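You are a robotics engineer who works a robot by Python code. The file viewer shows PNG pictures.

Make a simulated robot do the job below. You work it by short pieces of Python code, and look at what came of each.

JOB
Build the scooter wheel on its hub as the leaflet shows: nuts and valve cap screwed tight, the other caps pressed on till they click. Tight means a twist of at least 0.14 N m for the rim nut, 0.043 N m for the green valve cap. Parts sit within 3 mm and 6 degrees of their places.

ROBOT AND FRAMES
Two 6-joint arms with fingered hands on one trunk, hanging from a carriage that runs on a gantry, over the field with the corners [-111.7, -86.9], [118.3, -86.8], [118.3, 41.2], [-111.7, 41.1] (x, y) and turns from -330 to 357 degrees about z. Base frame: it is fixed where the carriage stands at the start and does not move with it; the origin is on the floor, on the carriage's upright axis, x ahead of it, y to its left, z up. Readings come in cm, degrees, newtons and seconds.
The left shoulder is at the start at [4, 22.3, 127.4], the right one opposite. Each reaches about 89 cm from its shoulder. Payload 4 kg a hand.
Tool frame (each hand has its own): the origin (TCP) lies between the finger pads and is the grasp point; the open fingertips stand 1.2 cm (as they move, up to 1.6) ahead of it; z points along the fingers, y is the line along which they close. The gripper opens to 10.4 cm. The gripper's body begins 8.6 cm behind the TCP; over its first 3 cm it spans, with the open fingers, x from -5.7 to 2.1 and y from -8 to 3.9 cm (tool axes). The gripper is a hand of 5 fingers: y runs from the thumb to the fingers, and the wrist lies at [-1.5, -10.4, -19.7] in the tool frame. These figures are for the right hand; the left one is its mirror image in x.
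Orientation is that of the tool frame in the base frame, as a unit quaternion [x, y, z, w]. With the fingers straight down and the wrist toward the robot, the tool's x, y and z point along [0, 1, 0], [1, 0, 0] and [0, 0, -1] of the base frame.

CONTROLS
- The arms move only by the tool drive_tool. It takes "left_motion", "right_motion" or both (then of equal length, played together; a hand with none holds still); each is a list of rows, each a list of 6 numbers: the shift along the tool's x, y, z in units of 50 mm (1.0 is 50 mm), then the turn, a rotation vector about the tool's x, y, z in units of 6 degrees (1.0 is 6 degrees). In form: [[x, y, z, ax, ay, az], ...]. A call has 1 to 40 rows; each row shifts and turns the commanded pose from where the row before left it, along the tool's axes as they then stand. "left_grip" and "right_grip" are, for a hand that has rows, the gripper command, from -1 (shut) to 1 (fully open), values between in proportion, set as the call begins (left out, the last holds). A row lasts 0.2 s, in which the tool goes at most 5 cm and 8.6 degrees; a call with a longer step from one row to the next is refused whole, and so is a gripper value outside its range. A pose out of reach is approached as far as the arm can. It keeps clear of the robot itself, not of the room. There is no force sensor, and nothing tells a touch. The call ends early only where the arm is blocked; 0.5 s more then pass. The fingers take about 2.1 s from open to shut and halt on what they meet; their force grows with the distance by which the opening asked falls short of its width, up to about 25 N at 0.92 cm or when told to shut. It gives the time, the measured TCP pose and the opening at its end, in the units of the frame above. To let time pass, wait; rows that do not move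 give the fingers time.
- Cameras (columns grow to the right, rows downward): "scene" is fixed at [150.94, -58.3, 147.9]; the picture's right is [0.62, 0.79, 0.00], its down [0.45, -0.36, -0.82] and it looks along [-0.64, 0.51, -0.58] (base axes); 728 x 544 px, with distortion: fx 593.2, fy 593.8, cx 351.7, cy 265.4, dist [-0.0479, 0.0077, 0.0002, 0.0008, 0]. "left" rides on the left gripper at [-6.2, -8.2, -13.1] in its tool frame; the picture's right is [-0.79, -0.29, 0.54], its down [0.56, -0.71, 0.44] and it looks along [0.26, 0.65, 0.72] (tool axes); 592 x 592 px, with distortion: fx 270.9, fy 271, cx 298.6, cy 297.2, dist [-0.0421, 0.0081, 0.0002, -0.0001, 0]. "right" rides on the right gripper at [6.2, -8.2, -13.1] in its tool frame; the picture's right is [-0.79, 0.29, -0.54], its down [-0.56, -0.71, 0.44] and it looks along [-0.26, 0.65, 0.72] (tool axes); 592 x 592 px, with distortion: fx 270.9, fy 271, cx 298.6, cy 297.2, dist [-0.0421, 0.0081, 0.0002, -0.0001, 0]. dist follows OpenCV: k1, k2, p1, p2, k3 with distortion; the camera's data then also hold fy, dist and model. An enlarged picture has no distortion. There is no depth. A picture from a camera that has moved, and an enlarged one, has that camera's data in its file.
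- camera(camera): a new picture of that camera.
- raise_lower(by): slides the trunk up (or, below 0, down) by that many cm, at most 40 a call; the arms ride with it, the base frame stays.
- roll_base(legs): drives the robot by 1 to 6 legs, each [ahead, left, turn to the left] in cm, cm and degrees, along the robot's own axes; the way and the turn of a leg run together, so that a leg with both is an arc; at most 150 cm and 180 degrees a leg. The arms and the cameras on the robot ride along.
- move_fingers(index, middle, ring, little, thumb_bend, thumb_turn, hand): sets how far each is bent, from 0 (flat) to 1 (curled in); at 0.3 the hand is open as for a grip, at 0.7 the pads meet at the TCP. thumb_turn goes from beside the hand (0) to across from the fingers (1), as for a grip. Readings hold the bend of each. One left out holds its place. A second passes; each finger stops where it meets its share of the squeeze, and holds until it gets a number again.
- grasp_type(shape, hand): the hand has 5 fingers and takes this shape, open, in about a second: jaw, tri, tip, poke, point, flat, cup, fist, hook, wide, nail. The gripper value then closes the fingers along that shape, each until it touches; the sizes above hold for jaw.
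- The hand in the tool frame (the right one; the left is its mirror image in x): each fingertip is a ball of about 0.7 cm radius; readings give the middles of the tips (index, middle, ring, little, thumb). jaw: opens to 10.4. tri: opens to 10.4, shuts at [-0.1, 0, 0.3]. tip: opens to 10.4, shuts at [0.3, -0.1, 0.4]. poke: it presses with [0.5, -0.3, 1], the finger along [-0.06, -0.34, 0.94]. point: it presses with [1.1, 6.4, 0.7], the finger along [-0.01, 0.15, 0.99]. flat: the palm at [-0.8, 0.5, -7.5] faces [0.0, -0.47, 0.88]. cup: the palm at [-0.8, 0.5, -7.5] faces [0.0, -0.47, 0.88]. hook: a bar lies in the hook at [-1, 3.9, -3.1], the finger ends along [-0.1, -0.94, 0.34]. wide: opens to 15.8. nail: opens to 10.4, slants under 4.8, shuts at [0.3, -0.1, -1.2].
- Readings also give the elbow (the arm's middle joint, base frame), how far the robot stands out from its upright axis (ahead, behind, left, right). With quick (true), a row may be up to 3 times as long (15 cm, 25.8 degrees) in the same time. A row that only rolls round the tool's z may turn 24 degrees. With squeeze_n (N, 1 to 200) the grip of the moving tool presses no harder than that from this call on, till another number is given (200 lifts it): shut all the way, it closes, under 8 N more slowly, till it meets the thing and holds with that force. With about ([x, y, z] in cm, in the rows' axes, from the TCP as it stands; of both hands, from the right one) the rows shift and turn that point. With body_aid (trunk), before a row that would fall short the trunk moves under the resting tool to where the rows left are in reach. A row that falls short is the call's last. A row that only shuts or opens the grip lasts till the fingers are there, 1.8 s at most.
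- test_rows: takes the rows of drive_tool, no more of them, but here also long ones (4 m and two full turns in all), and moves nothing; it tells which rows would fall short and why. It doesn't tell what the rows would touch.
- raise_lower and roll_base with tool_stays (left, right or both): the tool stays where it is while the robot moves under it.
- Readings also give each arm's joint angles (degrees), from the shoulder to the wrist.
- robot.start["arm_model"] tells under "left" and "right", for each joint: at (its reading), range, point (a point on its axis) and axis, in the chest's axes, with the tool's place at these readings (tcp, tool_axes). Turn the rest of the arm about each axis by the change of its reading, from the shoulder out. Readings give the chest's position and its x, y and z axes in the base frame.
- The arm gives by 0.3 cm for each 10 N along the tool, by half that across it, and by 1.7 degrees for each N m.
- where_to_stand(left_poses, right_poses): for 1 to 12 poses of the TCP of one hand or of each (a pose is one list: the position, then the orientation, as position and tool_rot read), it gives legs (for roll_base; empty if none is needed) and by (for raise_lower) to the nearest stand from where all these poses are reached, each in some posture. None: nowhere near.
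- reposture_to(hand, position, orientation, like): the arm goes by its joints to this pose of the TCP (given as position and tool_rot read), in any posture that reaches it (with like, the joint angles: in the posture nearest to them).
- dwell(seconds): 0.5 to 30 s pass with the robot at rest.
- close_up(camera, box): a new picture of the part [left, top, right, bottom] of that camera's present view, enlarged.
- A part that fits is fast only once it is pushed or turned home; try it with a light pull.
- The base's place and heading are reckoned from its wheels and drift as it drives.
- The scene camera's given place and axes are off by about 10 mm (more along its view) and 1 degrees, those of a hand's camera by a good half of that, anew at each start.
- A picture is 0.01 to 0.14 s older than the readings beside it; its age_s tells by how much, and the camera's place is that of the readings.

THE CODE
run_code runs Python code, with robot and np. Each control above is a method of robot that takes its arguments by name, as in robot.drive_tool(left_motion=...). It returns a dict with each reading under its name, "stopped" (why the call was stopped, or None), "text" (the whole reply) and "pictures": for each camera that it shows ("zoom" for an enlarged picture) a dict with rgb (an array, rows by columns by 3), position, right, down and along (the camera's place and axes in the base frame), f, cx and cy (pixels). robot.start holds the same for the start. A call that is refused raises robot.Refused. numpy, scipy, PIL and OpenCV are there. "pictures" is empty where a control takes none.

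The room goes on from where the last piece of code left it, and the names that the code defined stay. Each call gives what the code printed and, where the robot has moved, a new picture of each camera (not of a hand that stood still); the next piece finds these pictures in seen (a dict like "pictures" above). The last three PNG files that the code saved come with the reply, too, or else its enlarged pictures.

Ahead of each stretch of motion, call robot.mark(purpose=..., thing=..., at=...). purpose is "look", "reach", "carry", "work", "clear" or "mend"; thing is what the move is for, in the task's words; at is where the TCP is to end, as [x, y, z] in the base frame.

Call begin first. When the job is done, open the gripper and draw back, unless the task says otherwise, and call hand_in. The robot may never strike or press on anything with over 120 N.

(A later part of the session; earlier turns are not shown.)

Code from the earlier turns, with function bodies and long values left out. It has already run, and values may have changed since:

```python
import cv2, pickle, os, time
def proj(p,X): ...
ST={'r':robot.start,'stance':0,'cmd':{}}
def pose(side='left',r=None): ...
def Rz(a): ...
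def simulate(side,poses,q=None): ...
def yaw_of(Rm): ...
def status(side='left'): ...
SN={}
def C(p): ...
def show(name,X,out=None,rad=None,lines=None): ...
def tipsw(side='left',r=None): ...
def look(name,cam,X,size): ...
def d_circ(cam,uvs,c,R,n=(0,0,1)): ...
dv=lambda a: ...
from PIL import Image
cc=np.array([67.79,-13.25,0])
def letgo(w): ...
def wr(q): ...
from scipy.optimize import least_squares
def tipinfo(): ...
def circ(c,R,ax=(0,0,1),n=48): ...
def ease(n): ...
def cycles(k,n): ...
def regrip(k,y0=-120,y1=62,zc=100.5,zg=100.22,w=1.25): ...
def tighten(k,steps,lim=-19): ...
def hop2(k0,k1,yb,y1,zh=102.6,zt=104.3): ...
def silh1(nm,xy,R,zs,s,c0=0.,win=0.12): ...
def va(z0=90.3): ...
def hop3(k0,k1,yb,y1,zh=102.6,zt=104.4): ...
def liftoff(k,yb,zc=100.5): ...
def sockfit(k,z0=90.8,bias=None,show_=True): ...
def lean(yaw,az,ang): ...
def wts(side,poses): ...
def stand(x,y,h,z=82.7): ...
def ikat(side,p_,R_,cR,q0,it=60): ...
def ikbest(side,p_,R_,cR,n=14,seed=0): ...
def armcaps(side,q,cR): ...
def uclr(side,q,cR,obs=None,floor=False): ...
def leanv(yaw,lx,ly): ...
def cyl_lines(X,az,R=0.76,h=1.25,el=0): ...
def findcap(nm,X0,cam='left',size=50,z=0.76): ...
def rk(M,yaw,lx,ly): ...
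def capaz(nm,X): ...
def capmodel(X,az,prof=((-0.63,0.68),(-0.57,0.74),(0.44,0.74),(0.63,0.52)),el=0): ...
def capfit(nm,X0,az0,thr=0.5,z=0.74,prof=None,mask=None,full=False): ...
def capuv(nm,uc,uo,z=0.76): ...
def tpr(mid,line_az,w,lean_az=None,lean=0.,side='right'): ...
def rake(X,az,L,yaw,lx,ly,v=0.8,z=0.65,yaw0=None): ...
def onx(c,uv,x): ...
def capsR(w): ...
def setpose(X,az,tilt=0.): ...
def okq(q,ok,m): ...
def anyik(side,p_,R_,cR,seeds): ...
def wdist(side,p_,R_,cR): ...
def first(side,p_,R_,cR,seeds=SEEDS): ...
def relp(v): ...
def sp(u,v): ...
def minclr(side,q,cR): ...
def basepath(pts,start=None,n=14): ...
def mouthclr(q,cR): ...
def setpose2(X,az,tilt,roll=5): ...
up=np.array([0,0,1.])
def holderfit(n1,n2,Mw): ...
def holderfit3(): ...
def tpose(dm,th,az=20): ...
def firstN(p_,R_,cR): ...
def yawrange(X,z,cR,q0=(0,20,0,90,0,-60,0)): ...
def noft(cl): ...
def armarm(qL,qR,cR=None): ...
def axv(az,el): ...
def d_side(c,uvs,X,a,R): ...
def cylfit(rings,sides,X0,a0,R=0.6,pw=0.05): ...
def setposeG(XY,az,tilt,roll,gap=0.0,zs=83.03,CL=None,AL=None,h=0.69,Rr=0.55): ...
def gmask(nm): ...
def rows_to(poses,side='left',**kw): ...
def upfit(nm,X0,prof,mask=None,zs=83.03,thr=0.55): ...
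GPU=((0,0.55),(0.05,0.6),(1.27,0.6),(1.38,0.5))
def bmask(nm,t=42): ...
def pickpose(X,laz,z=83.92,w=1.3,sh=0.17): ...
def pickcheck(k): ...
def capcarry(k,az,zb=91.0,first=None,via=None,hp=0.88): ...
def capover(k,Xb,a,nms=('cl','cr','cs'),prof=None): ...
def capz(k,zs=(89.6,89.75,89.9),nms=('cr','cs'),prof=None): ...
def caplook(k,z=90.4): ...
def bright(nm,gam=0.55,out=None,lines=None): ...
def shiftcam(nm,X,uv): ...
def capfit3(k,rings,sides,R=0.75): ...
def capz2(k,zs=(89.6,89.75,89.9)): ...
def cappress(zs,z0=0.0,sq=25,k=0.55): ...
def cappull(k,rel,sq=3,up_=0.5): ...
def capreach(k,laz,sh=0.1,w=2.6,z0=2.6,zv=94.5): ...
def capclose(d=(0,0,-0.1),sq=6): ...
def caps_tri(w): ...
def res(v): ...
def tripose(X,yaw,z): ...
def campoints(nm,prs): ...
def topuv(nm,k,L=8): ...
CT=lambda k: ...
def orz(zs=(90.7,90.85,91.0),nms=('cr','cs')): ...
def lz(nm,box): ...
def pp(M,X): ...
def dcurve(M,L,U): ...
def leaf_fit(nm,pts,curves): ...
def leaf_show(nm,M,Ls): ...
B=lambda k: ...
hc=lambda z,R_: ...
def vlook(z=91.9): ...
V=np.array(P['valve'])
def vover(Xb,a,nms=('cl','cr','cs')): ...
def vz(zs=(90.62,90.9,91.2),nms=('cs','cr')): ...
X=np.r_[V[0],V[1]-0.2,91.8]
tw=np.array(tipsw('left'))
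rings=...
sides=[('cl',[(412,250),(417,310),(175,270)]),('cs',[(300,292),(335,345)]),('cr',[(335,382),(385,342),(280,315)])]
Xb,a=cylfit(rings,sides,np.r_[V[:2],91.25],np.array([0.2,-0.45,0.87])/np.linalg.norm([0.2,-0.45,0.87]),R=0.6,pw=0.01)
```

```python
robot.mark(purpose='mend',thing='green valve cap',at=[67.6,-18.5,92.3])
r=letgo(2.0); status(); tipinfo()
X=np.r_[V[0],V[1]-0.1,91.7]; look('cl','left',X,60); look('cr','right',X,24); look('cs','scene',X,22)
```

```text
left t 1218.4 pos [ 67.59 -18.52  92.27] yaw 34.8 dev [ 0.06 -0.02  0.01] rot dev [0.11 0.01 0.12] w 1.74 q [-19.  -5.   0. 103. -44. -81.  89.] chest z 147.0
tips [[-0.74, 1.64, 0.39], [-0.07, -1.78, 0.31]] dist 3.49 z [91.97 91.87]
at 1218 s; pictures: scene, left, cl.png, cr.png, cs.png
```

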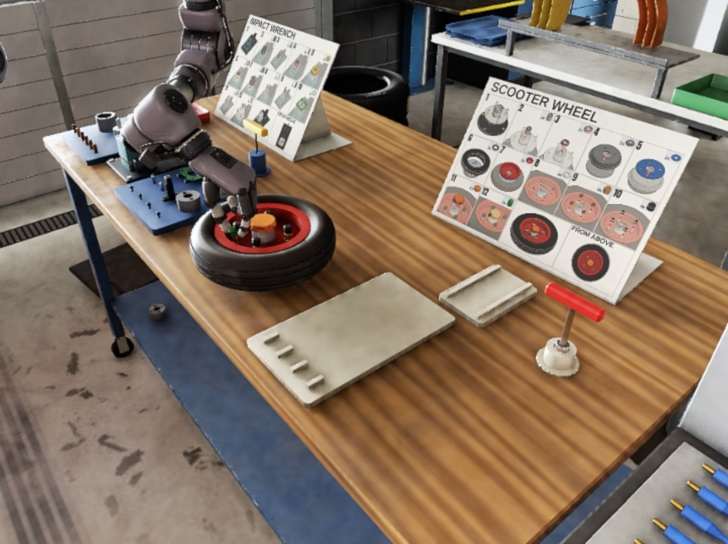

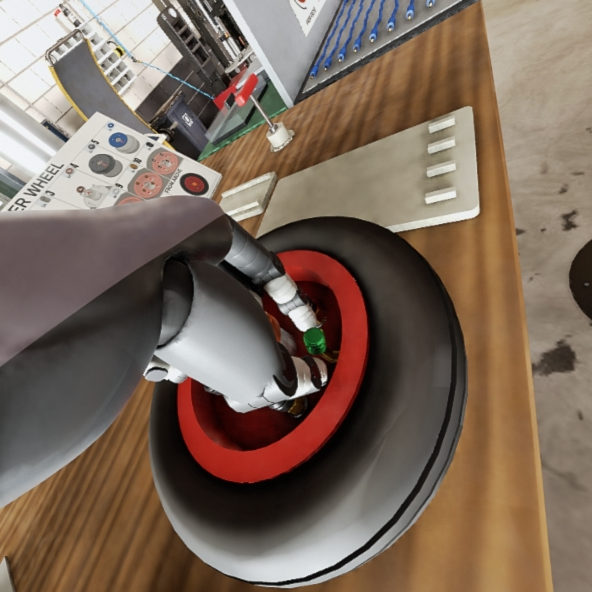

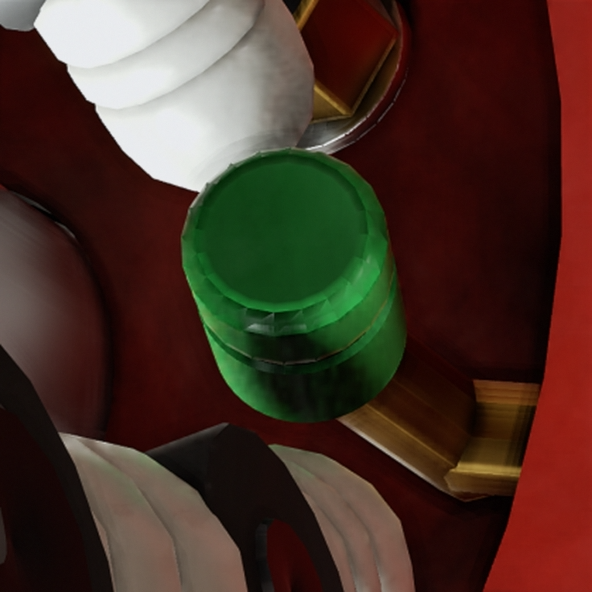

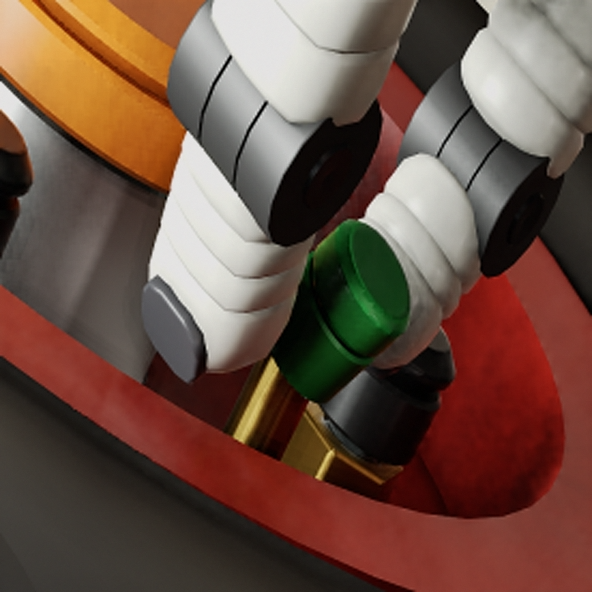

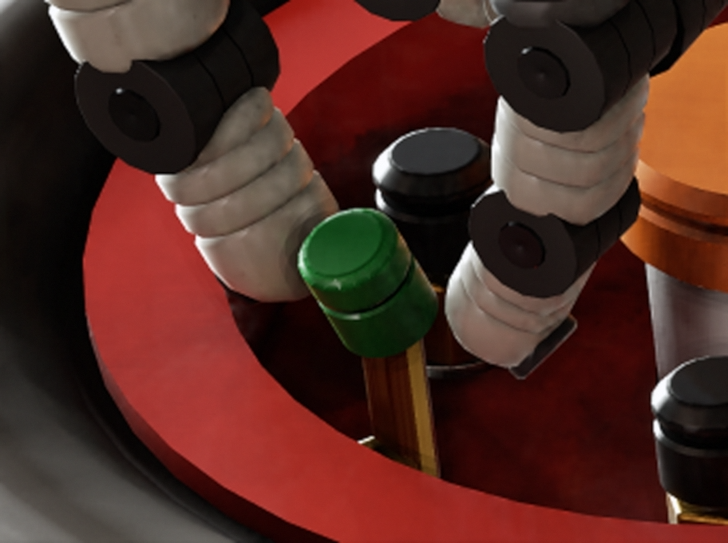

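```python
def gsil(nm,X0,lo=1.25):
    im=cv2.GaussianBlur(SN[nm]['rgb'].astype(np.float32),(0,0),1.0); m=((im[...,1]>lo*im[...,0]+2)&(im[...,1]>lo*im[...,2])).astype(np.uint8)
    m=cv2.morphologyEx(m,cv2.MORPH_CLOSE,np.ones((11,11),np.uint8)); n,lab,stt,cen=cv2.connectedComponentsWithStats(m); i=1+np.argmax(stt[1:,4])
    return cv2.convexHull(np.argwhere(lab==i)[:,::-1].astype(np.int32))[:,0].astype(float)
TH=np.radians(np.arange(0,360,10)); DD=np.c_[np.cos(TH),np.sin(TH)]
def gfit(nms,X0,t0=(0,0),extra=None,wt=None):
    sups={nm:(gsil(nm,X0)@DD.T).max(0) for nm in nms}
    ax=lambda v:np.r_[np.sin(np.radians(v[3])),np.sin(np.radians(v[4])),np.sqrt(1-np.sin(np.radians(v[3]))**2-np.sin(np.radians(v[4]))**2)]
    def res(v):
        a_=ax(v); pts=np.concatenate([circ(v[:3]+h*a_,R_,a_,37) for h,R_ in GPU]); out=[]
        for nm in nms:
            c=C(SN[nm]); px=c['f']/((X0-c['position'])@c['along']); d=(proj(c,pts)@DD.T).max(0)-sups[nm]; out.append(d/px*100)
        for nm,(h,R_),U in extra or []:
            c=C(SN[nm]); px=c['f']/((X0-c['position'])@c['along']); out.append(np.array(d_circ(c,np.array(U,float),v[:3]+h*a_,R_,a_))/px*150)
        return np.concatenate(out)
    s=least_squares(res,np.r_[X0,t0],loss='soft_l1',f_scale=1.5,x_scale=[.1,.1,.1,5,5]); a_=ax(s.x)
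    print('offset',(s.x[:3]-V).round(2),'tilt %.1f az %.0f'%(np.degrees(np.arccos(a_[2])),np.degrees(np.arctan2(a_[1],a_[0]))),'res %.1f'%np.abs(s.fun).mean()); return s.x[:3],a_
for nm,U in (('cs',[(364,365),(374,435),(424,345),(440,470)]),('cl',[(342,422),(448,493),(410,335),(470,378)]),('cr',[(266,360),(232,430),(305,405),(280,455)])):
    print(nm,np.round(d_side(C(SN[nm]),U,V,up,0.35),1))
print(proj(C(SN['cs']),CT('stud_a')),proj(C(SN['cr']),CT('stud_d')))
Xb,a=gfit(['cl','cs'],np.r_[V[:2],91.25],(8,-24),extra=[('cl',GPU[3],[(195,235),(225,177),(290,160),(350,190),(365,245),(330,300),(265,310),(212,285)]),('cs',GPU[3],[(305,252),(322,222),(358,210),(383,232),(362,266),(327,275)])])
vover(Xb,a)
```

```text
cs [ 2.4  1.8 -1.8 -1.9]
cl [ 7.8  6.4 -8.4 -6.2]
cr [-28.5 -28.1  19.8  19.4]
[[439.31 151.37]] [[394.53 306.81]]
offset [-0.03  0.03 -0.2 ] tilt 21.7 az -74 res 3.2
at 1218 s; pictures: clo.png, cro.png, cso.png
```

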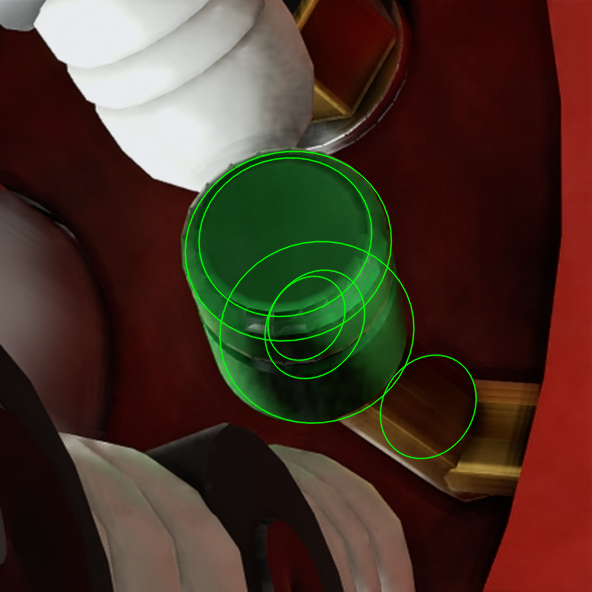

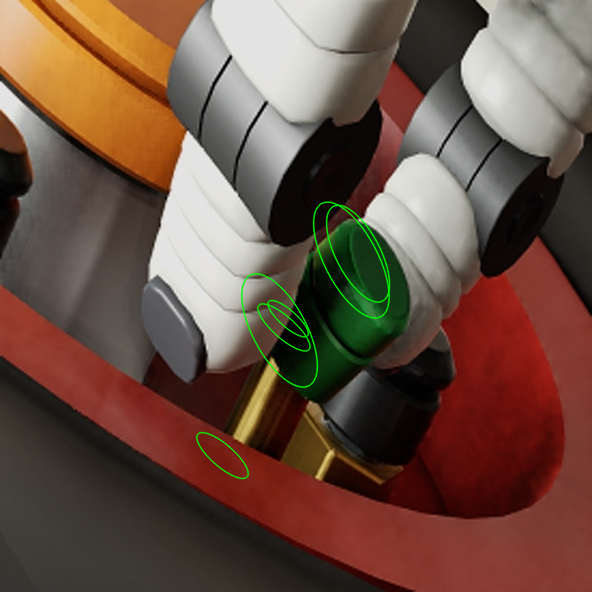

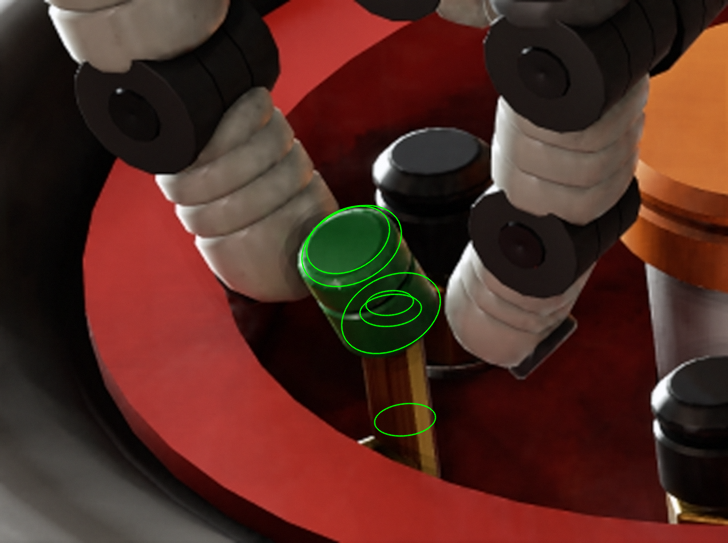

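```python
NLG=np.array([-0.29,-0.03,0.32]); c_=ST['cmd']['left']
tgt=np.r_[(Xb+0.95*a)[:2]+[-0.03,0.04],92.12]; print(tgt.round(2))
p1=tgt-c_[1]@NLG; print(p1-c_[0])
rows_to([(0.5*(c_[0]+p1),c_[1]),(p1,c_[1])]); status()
tw=np.array(tipsw('left'))[[0,4]]; pm=pose('left')[0]+pose('left')[1]@NLG; print('pinch mid',pm.round(2),'off',(pm-tgt).round(2))
X=np.r_[V[0],V[1]-0.1,91.7]; look('cl','left',X,60); look('cs','scene',X,22); show('cl',list(tw),rad=0.68,lines=[circ(Xb+0.95*a,0.6,a)])
```

```text
[ 67.83 -19.16  92.12]
[ 0.14 -0.41  0.17]
left t 1219.2 pos [ 67.69 -18.8   92.51] yaw 34.8 dev [0.02 0.11 0.07] rot dev [0.11 0.01 0.12] w 1.87 q [-19.  -5.   0. 103. -45. -81.  89.] chest z 147.0
pinch mid [ 67.85 -19.05  92.19] off [0.02 0.11 0.07]
at 1219 s; pictures: scene, left, cs.png, cl.png
```

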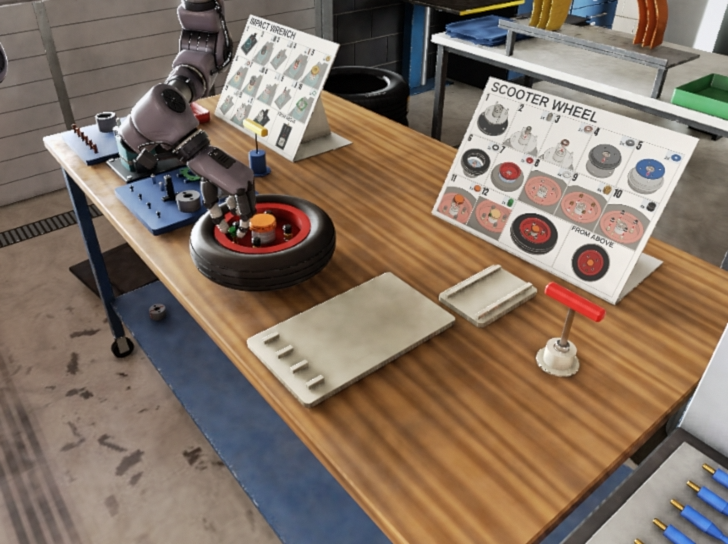

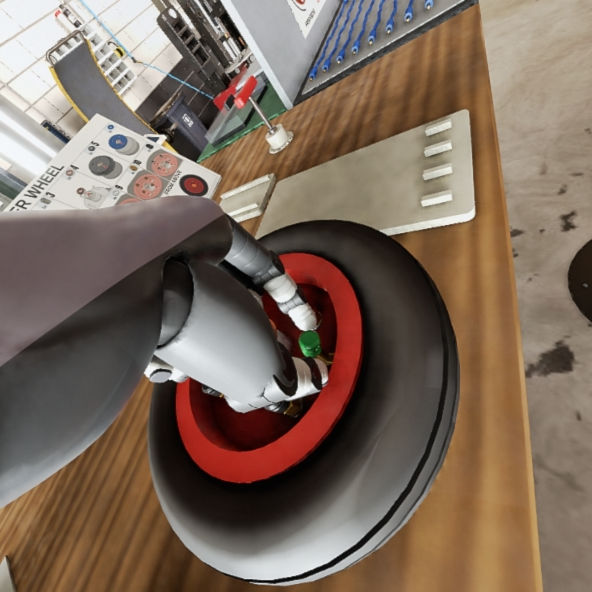

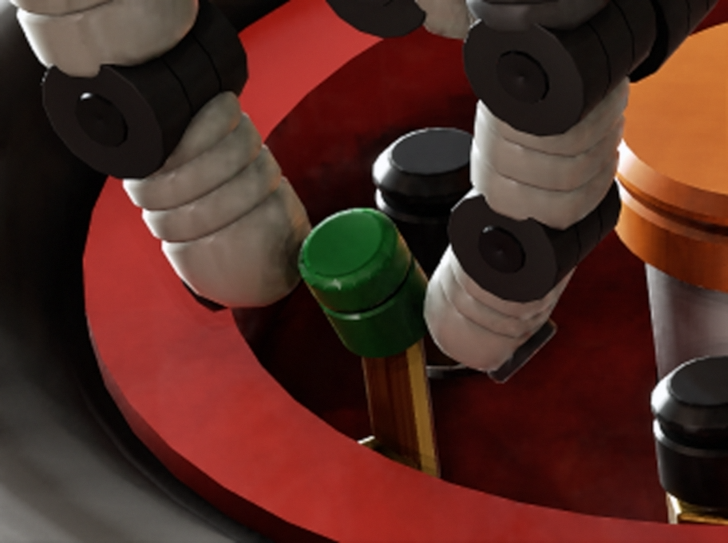

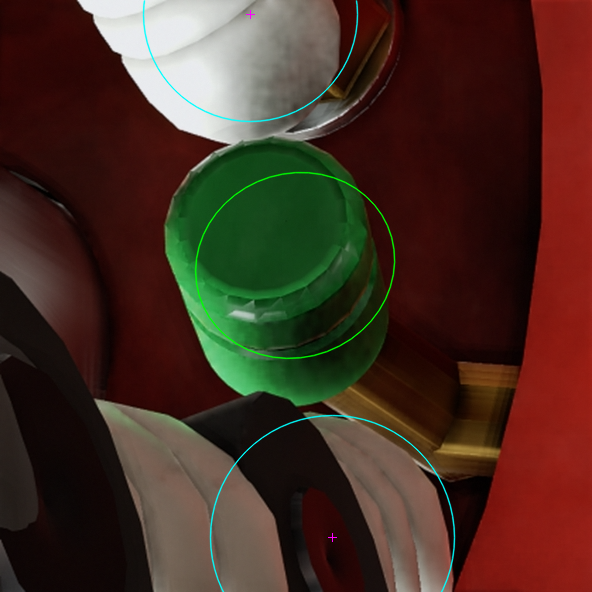

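```python
print(capclose(d=(0,0,0),sq=5))
X=np.r_[V[0],V[1]-0.1,91.7]; look('cl','left',X,60); look('cr','right',X,24); look('cs','scene',X,22)
```

```text
left t 1220.6 pos [ 67.68 -18.81  92.51] yaw 34.8 dev [0.01 0.1  0.07] rot dev [0.11 0.01 0.12] w 1.07 q [-19.  -5.   0. 103. -45. -81.  89.] chest z 147.0
tips [[-0.56, 1.1, 0.32], [0.13, -1.07, 0.24]] dist 2.28 z [92.25 92.22]
2.278464395157405
at 1221 s; pictures: scene, left, cl.png, cr.png, cs.png
```

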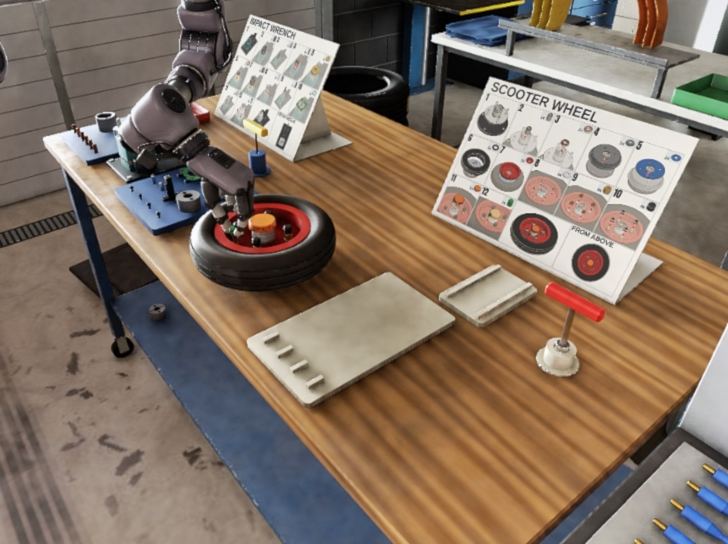

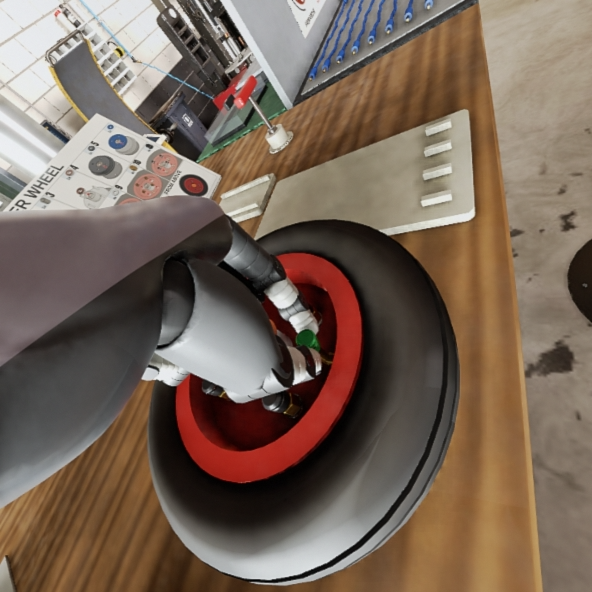

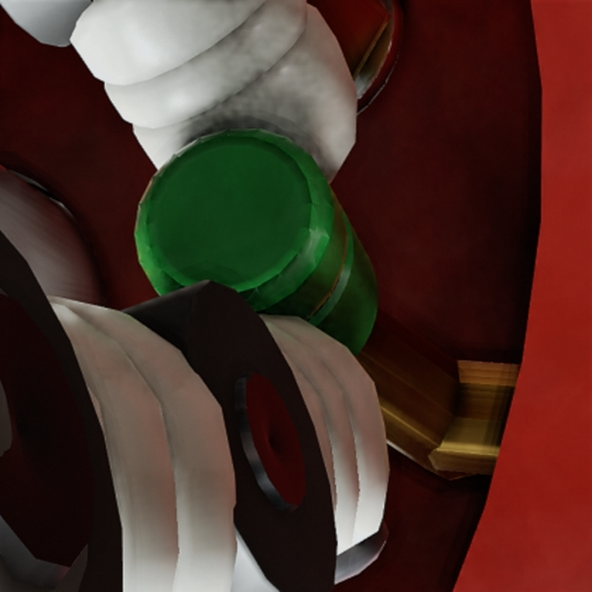

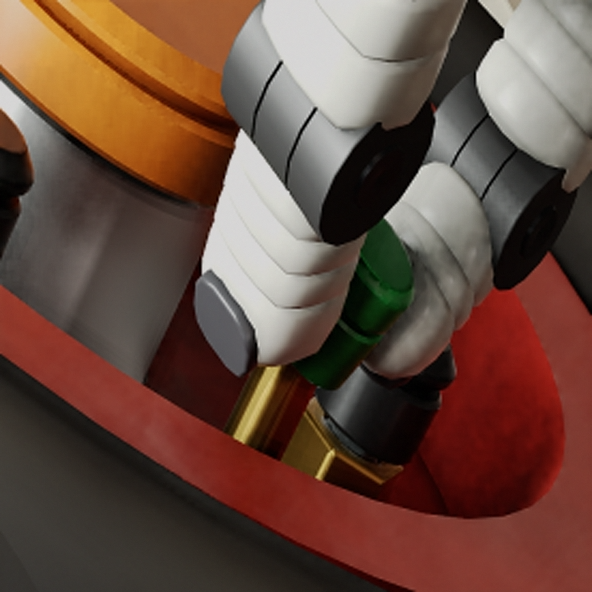

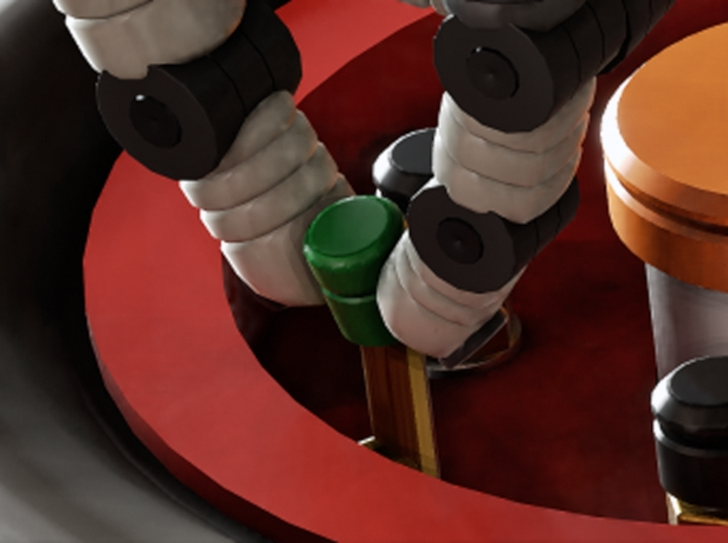

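```python
def stemcal(nm,U):
    """shift the picture's centre so that the stem's two sides match"""
    U=np.array(U,float); c=C(SN[nm]); ax_=proj(c,np.array([V,V-[0,0,1.5]])); t=ax_[1]-ax_[0]; t/=np.linalg.norm(t); n=np.array([-t[1],t[0]])
    d=((U-ax_[0])@n).mean(); SN[nm]['cx']+=d*n[0]; SN[nm]['cy']+=d*n[1]; print(nm,'stem shift %.1f'%d)
stemcal('cs',[(364,365),(374,435),(426,362),(440,470)]); stemcal('cr',[(262,368),(232,430),(305,405),(280,455)]); stemcal('cl',[(392,445),(435,473),(385,312),(455,362)])
rings=[('cl',GPU[3],[(147,215),(178,160),(240,138),(295,165),(310,220),(275,272),(170,268)]),('cl',(0.03,0.59),[(379,290),(372,330),(358,353)]),
       ('cs',GPU[3],[(309,238),(325,208),(360,197),(389,220),(368,252),(335,259)]),('cs',(0.03,0.59),[(342,333),(362,346),(385,346)]),
       ('cr',GPU[3],[(385,218),(406,255),(411,290),(385,285),(365,258)]),('cr',(0.03,0.59),[(295,366),(315,385),(335,389)])]
sides=[('cl',[(335,195),(365,250)]),('cs',[(305,262),(325,305)]),('cr',[(350,372),(385,335)])]
Xb,a=cylfit(rings,sides,np.r_[V[:2],91.3],np.array([0.1,-0.25,0.96])/np.linalg.norm([0.1,-0.25,0.96]),R=0.6,pw=0.01)
print('offset',(Xb-V).round(2),'tilt',np.degrees(np.arccos(a[2])).round(1),'az',np.degrees(np.arctan2(a[1],a[0])).round(0)); vover(Xb,a)
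print(np.array(tipsw('left'))[[0,4]].mean(0))
```

```text
cs stem shift 2.1
cr stem shift -24.1
cl stem shift 8.9
cyl [ 67.87 -18.73  91.36] [ 0.08 -0.27  0.96] [  4.   4.   1.  -4.  -4.  -5.  -4.  -1.  -3.  -4.  16.  10.   0. -19.  -2.   7.  15.   9.   2.  -2.  -3.   4.   4.   1.   4.   5.   4.  -2.  -1.
  18.  18.   0.   3.   0.   0.   0.   0.   0.]
offset [ 0.08  0.16 -0.1 ] tilt 16.3 az -74.0
[ 67.83 -18.97  92.23]
at 1221 s; pictures: clo.png, cro.png, cso.png
```

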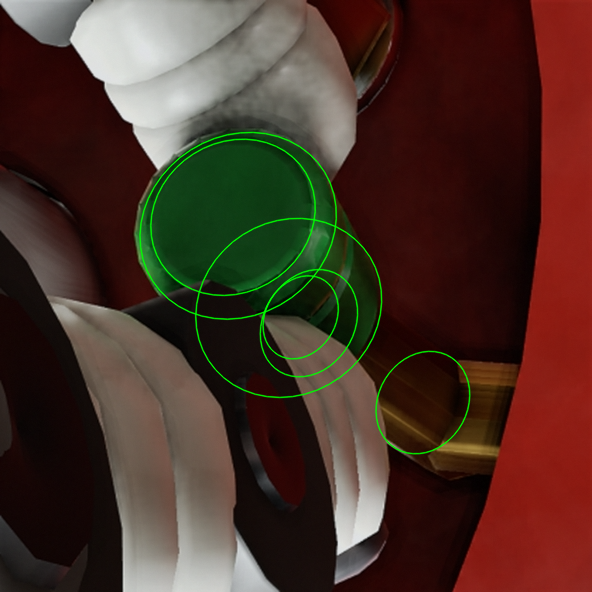

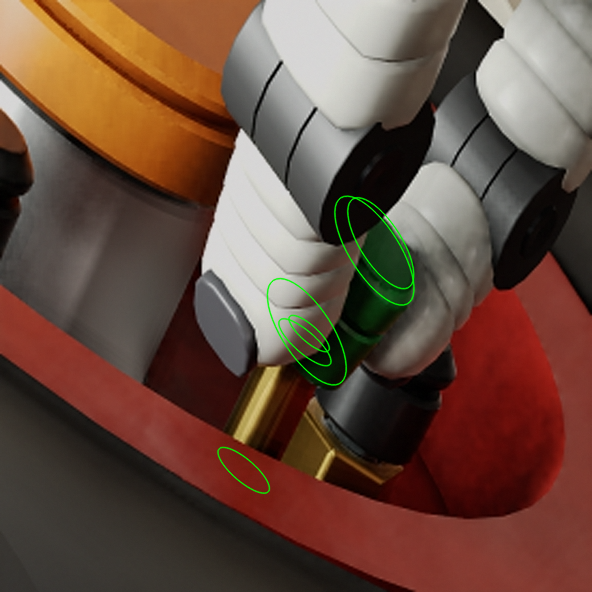

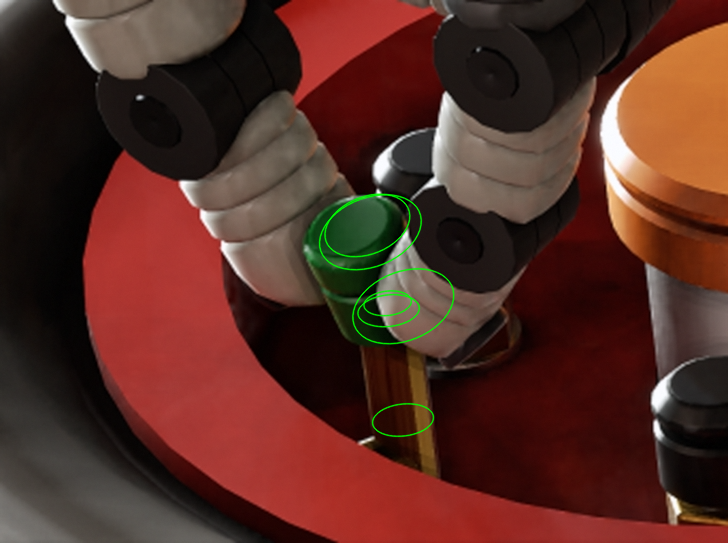

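```python
c_=ST['cmd']['left']; d=0.27*dv(106); p0=pose('left')[0].copy()
rows_to([(c_[0]+d*t+[0,0,-0.03*t],c_[1]) for t in (0.33,0.66,1.0)]); status(); tipinfo(); print(pose('left')[0]-p0)
def v3(z=91.7): X=np.r_[V[0],V[1],z]; look('cl','left',X,60); look('cr','right',X,24); look('cs','scene',X,22)
v3()
```

```text
left t 1221.5 pos [ 67.59 -18.71  92.34] yaw 34.8 dev [-0.01 -0.06 -0.07] rot dev [0.11 0.01 0.12] w 1.07 q [-19.  -5.   0. 103. -45. -81.  89.] chest z 147.0
tips [[-0.56, 1.1, 0.32], [0.13, -1.07, 0.24]] dist 2.28 z [92.08 92.05]
[-0.09  0.1  -0.17]
at 1222 s; pictures: scene, cl.png, cr.png, cs.png
```

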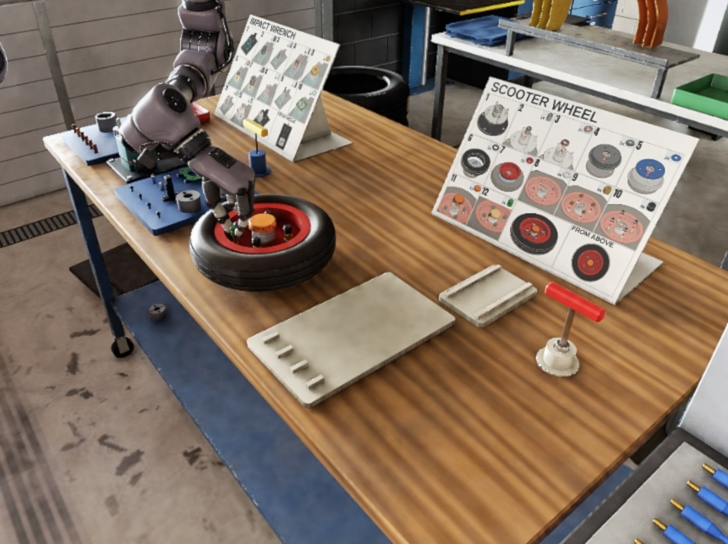

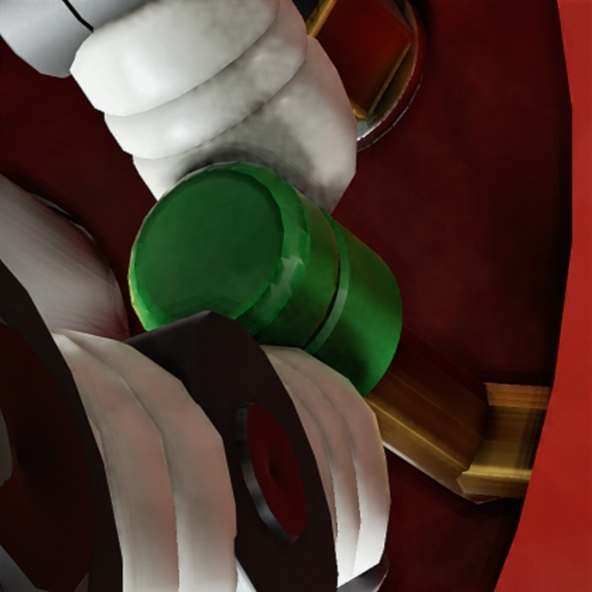

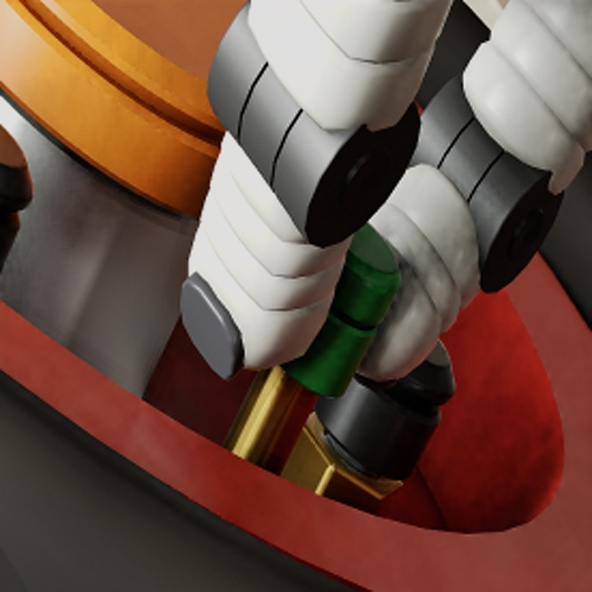

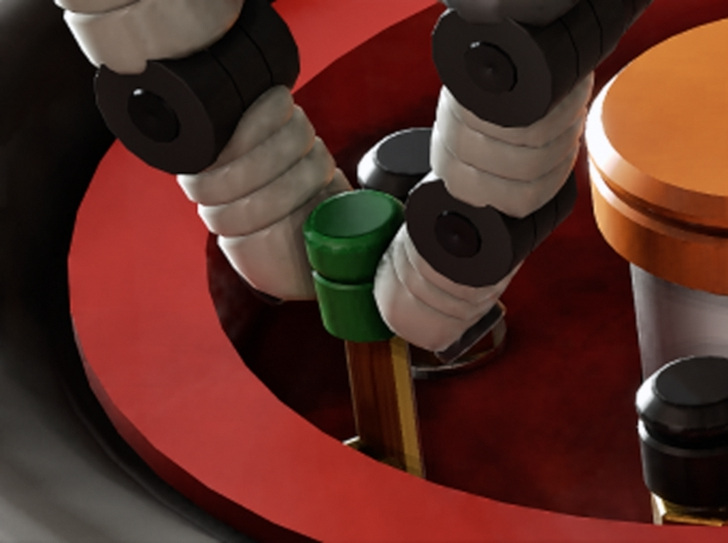

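```python
def gfit2(rings,sides,X0,a0=up):
    base={nm:(SN[nm]['cx'],SN[nm]['cy']) for nm in ('cl','cr')}; T={}
    for nm in base:
        ax_=proj(C(SN[nm]),np.array([V,V-[0,0,1.5]])); t=ax_[1]-ax_[0]; T[nm]=t/np.linalg.norm(t)
    def ax(v): a_=np.array(a0)+np.radians([v[3],v[4],0]); return a_/np.linalg.norm(a_)
    def setc(v):
        for nm,s_ in zip(('cl','cr'),v[5:7]): SN[nm]['cx']=base[nm][0]+s_*T[nm][0]; SN[nm]['cy']=base[nm][1]+s_*T[nm][1]
    def res(v):
        setc(v); a_=ax(v); cs_={nm:C(SN[nm]) for nm in ('cl','cr','cs')}
        r=[d_circ(cs_[nm],np.array(U,float),v[:3]+h*a_,Rr,a_) for nm,(h,Rr),U in rings]+[d_side(cs_[nm],U,v[:3],a_,0.6) for nm,U in sides]
        return np.r_[np.concatenate(r),v[5]/15,v[6]/8]
    s=least_squares(res,np.r_[X0,0,0,0,0],loss='soft_l1',f_scale=2,x_scale=[.1,.1,.1,5,5,10,10]); setc(s.x); a_=ax(s.x)
    print('offset',(s.x[:3]-V).round(2),'bottom z %.2f'%s.x[2],'tilt',np.degrees(a_[:2]).round(1),'shifts',s.x[5:].round(0),'res %.1f'%np.abs(s.fun).mean()); return s.x[:3],a_
stemcal('cs',[(345,348),(355,435),(410,350),(425,470)]); stemcal('cr',[(260,372),(227,440),(305,402),(278,468)]); stemcal('cl',[(390,448),(460,495),(410,332),(480,382)])
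rings=[('cl',GPU[3],[(140,262),(165,208),(225,172),(270,195),(284,245),(262,297)]),('cl',(0.03,0.59),[(402,310),(395,355),(365,397)]),
       ('cs',GPU[3],[(310,220),(325,200),(360,189),(392,203),(375,230),(340,237)]),('cs',(0.03,0.59),[(324,325),(345,339),(375,341)]),
       ('cr',GPU[3],[(368,226),(392,255),(398,277),(370,266),(348,250)]),('cr',(0.03,0.59),[(283,368),(305,388),(340,398)])]
sides=[('cl',[(310,202),(370,252)]),('cs',[(305,245),(318,295)]),('cr',[(352,380),(372,335),(395,298)])]
Xb,a=gfit2(rings,sides,np.r_[V[:2],91.3]); vover(Xb,a); print(np.array(tipsw('left'))[[0,4]].mean(0))
```

```text
cs stem shift 3.0
cr stem shift -19.0
cl stem shift 12.9
offset [-0.01  0.01 -0.17] bottom z 91.29 tilt [-0.8 -2.6] shifts [-2.  2.] res 1.8
[ 67.74 -18.87  92.06]
at 1222 s; pictures: clo.png, cro.png, cso.png
```

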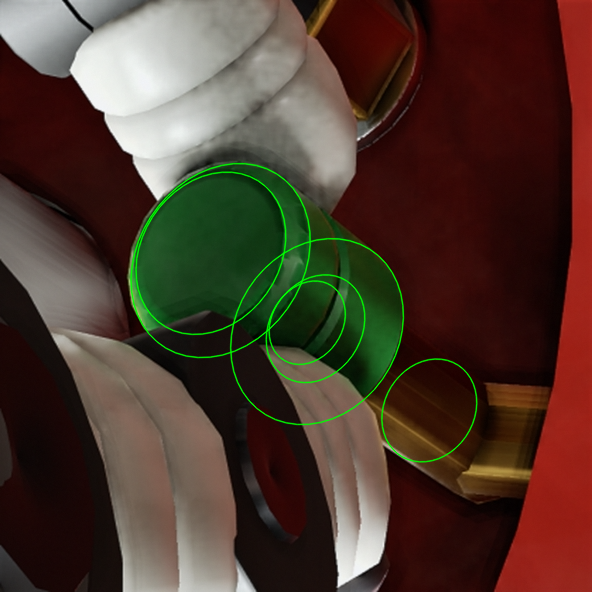

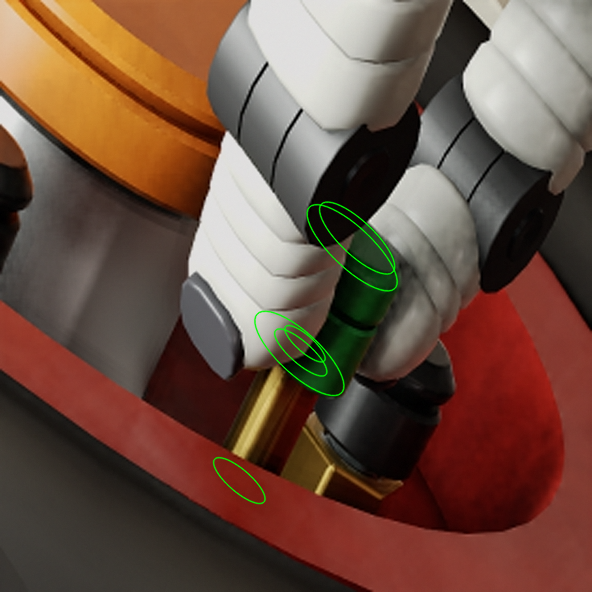

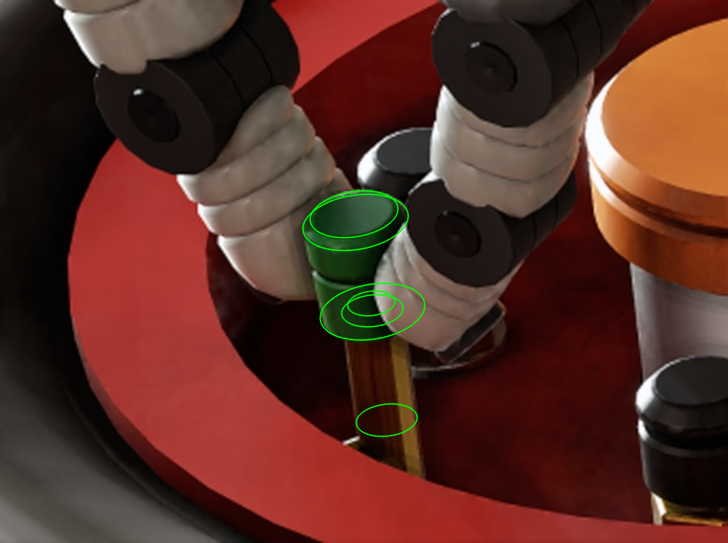

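```python
def vturn(dang,dz=0.0,dxy=(0,0),step=8.0,nl=None,**kw):
    c_=ST['cmd']['left']; nl=np.array(ST['r']['left_fingertips'])[[0,4]].mean(0) if nl is None else nl
    X0=c_[0]+c_[1]@nl; n=int(np.ceil(abs(dang)/step))+(1 if abs(dang)>30 else 0); w=np.ones(n)
    if abs(dang)>30: w[0]=w[-1]=0.5
    ts=np.cumsum(w)/w.sum(); ps=[]
    for t in ts:
        R_=Rz(dang*t)@c_[1]; ps.append((X0+t*np.r_[dxy,dz]-R_@nl,R_))
    s=simulate('left',ps); assert s['ok'],s
    rows_to(ps,**kw); status(); tipinfo(); print('pinch',np.array(tipsw('left'))[[0,4]].mean(0).round(2),'az %.0f'%(yaw_of(ST['cmd']['left'][1])-15))
print(Rz(90).round(2))
robot.mark(purpose='work',thing='green valve cap',at=[67.6,-18.8,92.2])
vturn(-45,dz=-0.12,dxy=(0.01,0.02)); v3()
```

```text
[[ 0. -1.  0.]
 [ 1.  0.  0.]
 [ 0.  0.  1.]]
left t 1223.4 pos [ 67.78 -18.66  92.28] yaw -10.2 dev [ 0.01 -0.09 -0.01] rot dev [0.31 0.02 0.08] w 1.1 q [-31.   5.   0. 112. -27. -53.  55.] chest z 147.0
tips [[-0.64, 1.18, 0.36], [-0.09, -0.95, 0.3]] dist 2.20 z [91.98 91.94]
pinch [ 67.84 -19.04  91.96] az -25
at 1223 s; pictures: scene, left, cl.png, cr.png, cs.png
```

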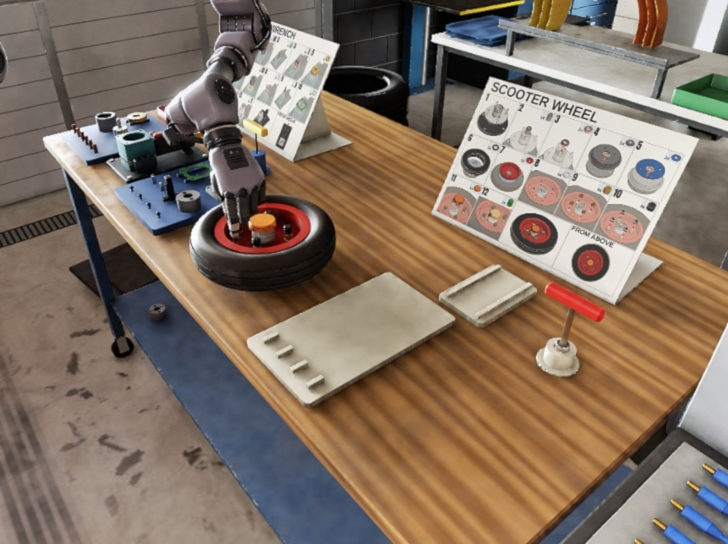

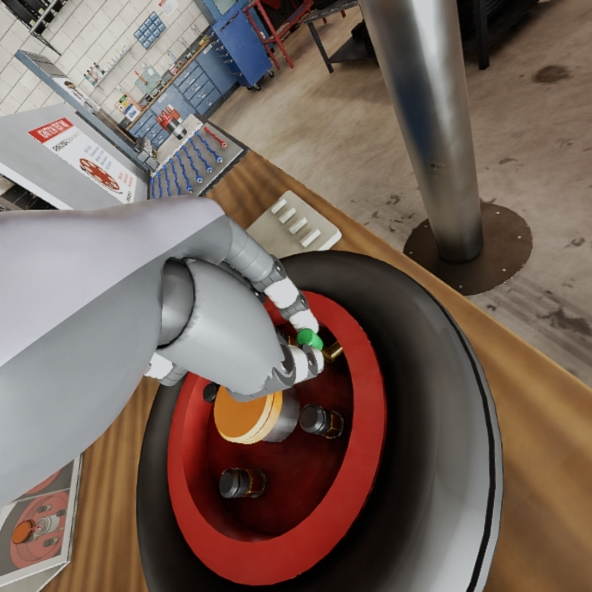

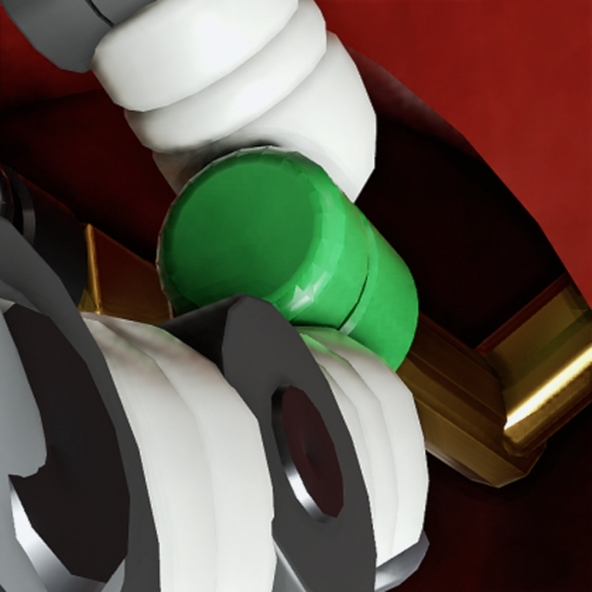

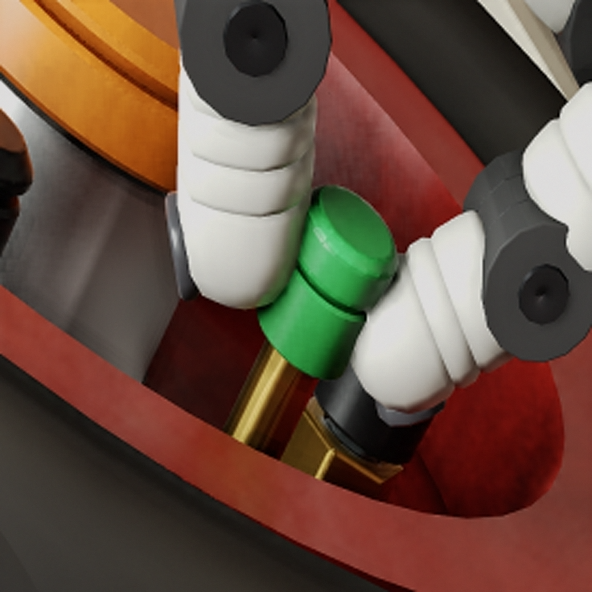

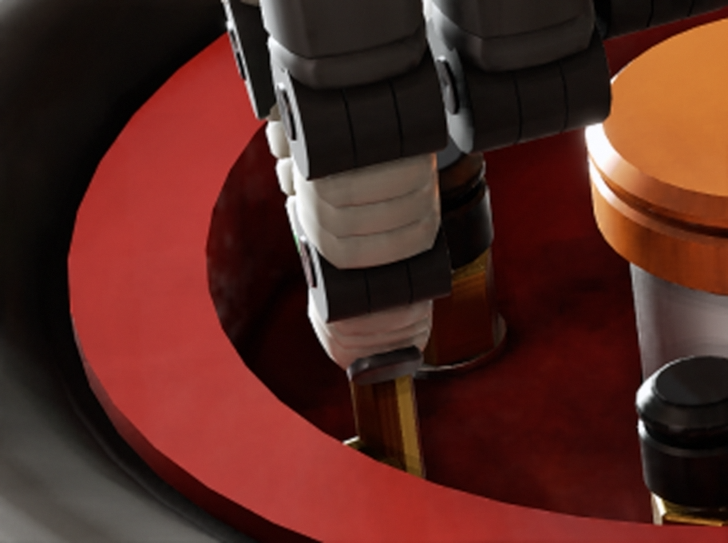

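```python
import copy
def regref(nm,ref,rois):
    """line a fixed camera's new picture up with a calibrated reference by template matching"""
    A=cv2.cvtColor(ref['rgb'],cv2.COLOR_RGB2GRAY).astype(np.float32); B=cv2.cvtColor(SN[nm]['rgb'],cv2.COLOR_RGB2GRAY).astype(np.float32); out=[]
    for x0,y0,x1,y1 in rois:
        m=cv2.matchTemplate(B,A[y0:y1,x0:x1],cv2.TM_CCOEFF_NORMED); _,mx,_,loc=cv2.minMaxLoc(m); out.append((mx,loc[0]-x0,loc[1]-y0))
    mx,dx,dy=max(out); rgb=SN[nm]['rgb']; SN[nm]=dict(ref); SN[nm]['rgb']=rgb; SN[nm]['cx']=ref['cx']+dx; SN[nm]['cy']=ref['cy']+dy; print(nm,'reg',[(round(m_,2),x,y) for m_,x,y in out])
shiftcam('cr',V,(306,333)); stemcal('cr',[(266,348),(230,428),(300,385),(272,447)]); REFR=dict(SN['cr'])
stemcal('cl',[(432,455),(470,480),(422,312),(475,352)])
rings=[('cl',GPU[3],[(170,245),(195,188),(250,160),(300,178),(318,225),(295,275)]),('cl',(0.03,0.59),[(418,305),(412,340),(397,368)]),
       ('cr',GPU[3],[(325,192),(328,218),(352,248),(383,264),(386,235),(358,200)]),('cr',(0.03,0.59),[(259,318),(275,350),(310,374),(335,378)])]
sides=[('cl',[(350,198),(400,255)]),('cr',[(312,205),(298,250),(270,300),(395,275),(352,355)])]
Xb,a=gfit2(rings,sides,np.r_[V[:2],91.3]); vover(Xb,a,nms=('cl','cr'))
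```

```text
cr shift [19.8 11.3]
cr stem shift 5.4
cl stem shift 1.5
offset [ 0.12  0.06 -0.59] bottom z 90.87 tilt [-2.7 -5.6] shifts [-26. -44.] res 2.4
at 1223 s; pictures: clo.png, cro.png
```

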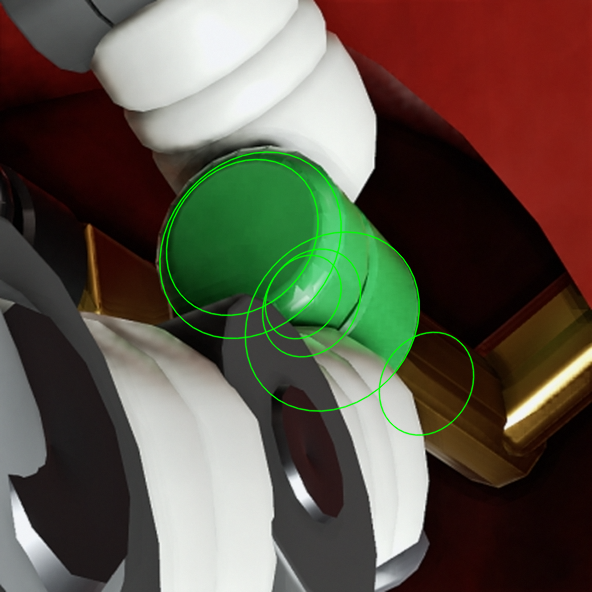

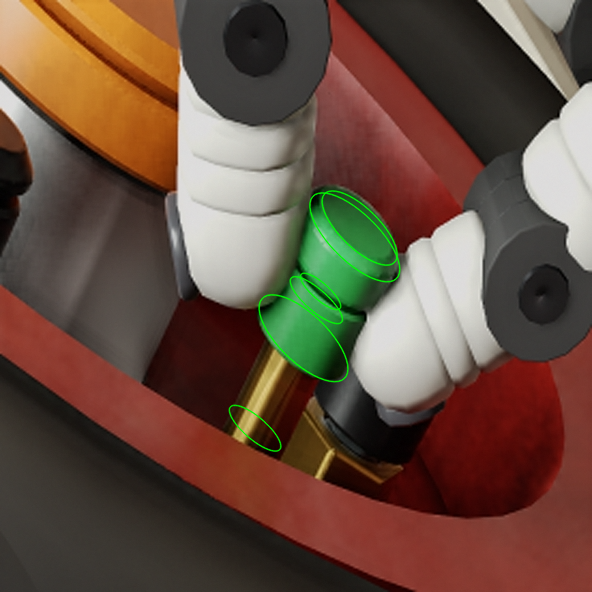

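```python
ROIS=[(380,440,480,530),(0,120,60,260),(60,330,230,460),(500,380,590,520),(0,0,150,180)]
GT=45
def vcheck(tag=''):
    v3(); regref('cr',REFR,ROIS)
    im=SN['cr']['rgb'].copy(); c=C(SN['cr'])
    for z,col in zip((90.62,91.0,91.35),[(255,255,255),(255,255,0),(255,0,255)]):
        for h,R_ in ((1.38,0.5),): cv2.polylines(im,[np.round(proj(c,circ(np.r_[V[:2],z+h],R_,up))*16).astype(np.int32)],False,col,1,cv2.LINE_AA,4)
    Image.fromarray(im).save('cr.png')
vturn(-55,dz=-0.06,dxy=(0.04,0.09)); GT+=55; vcheck()
```

```text
left t 1225.5 pos [ 68.23 -18.67  92.17] yaw -65.4 dev [ 0.08 -0.07 -0.06] rot dev [-0.03 -0.13 -0.1 ] w 1.11 q [-37.  32.   0. 116.  28. -36.  -3.] chest z 147.0
tips [[-0.64, 1.18, 0.36], [0.0, -0.9, 0.16]] dist 2.19 z [91.87 91.97]
pinch [ 68.   -18.94  91.92] az -80
cr reg [(0.99, 0, 15), (0.98, 0, 15), (0.98, 0, 15), (0.99, 0, 15), (0.99, 0, 15)]
at 1225 s; pictures: scene, left, cl.png, cs.png, cr.png
```

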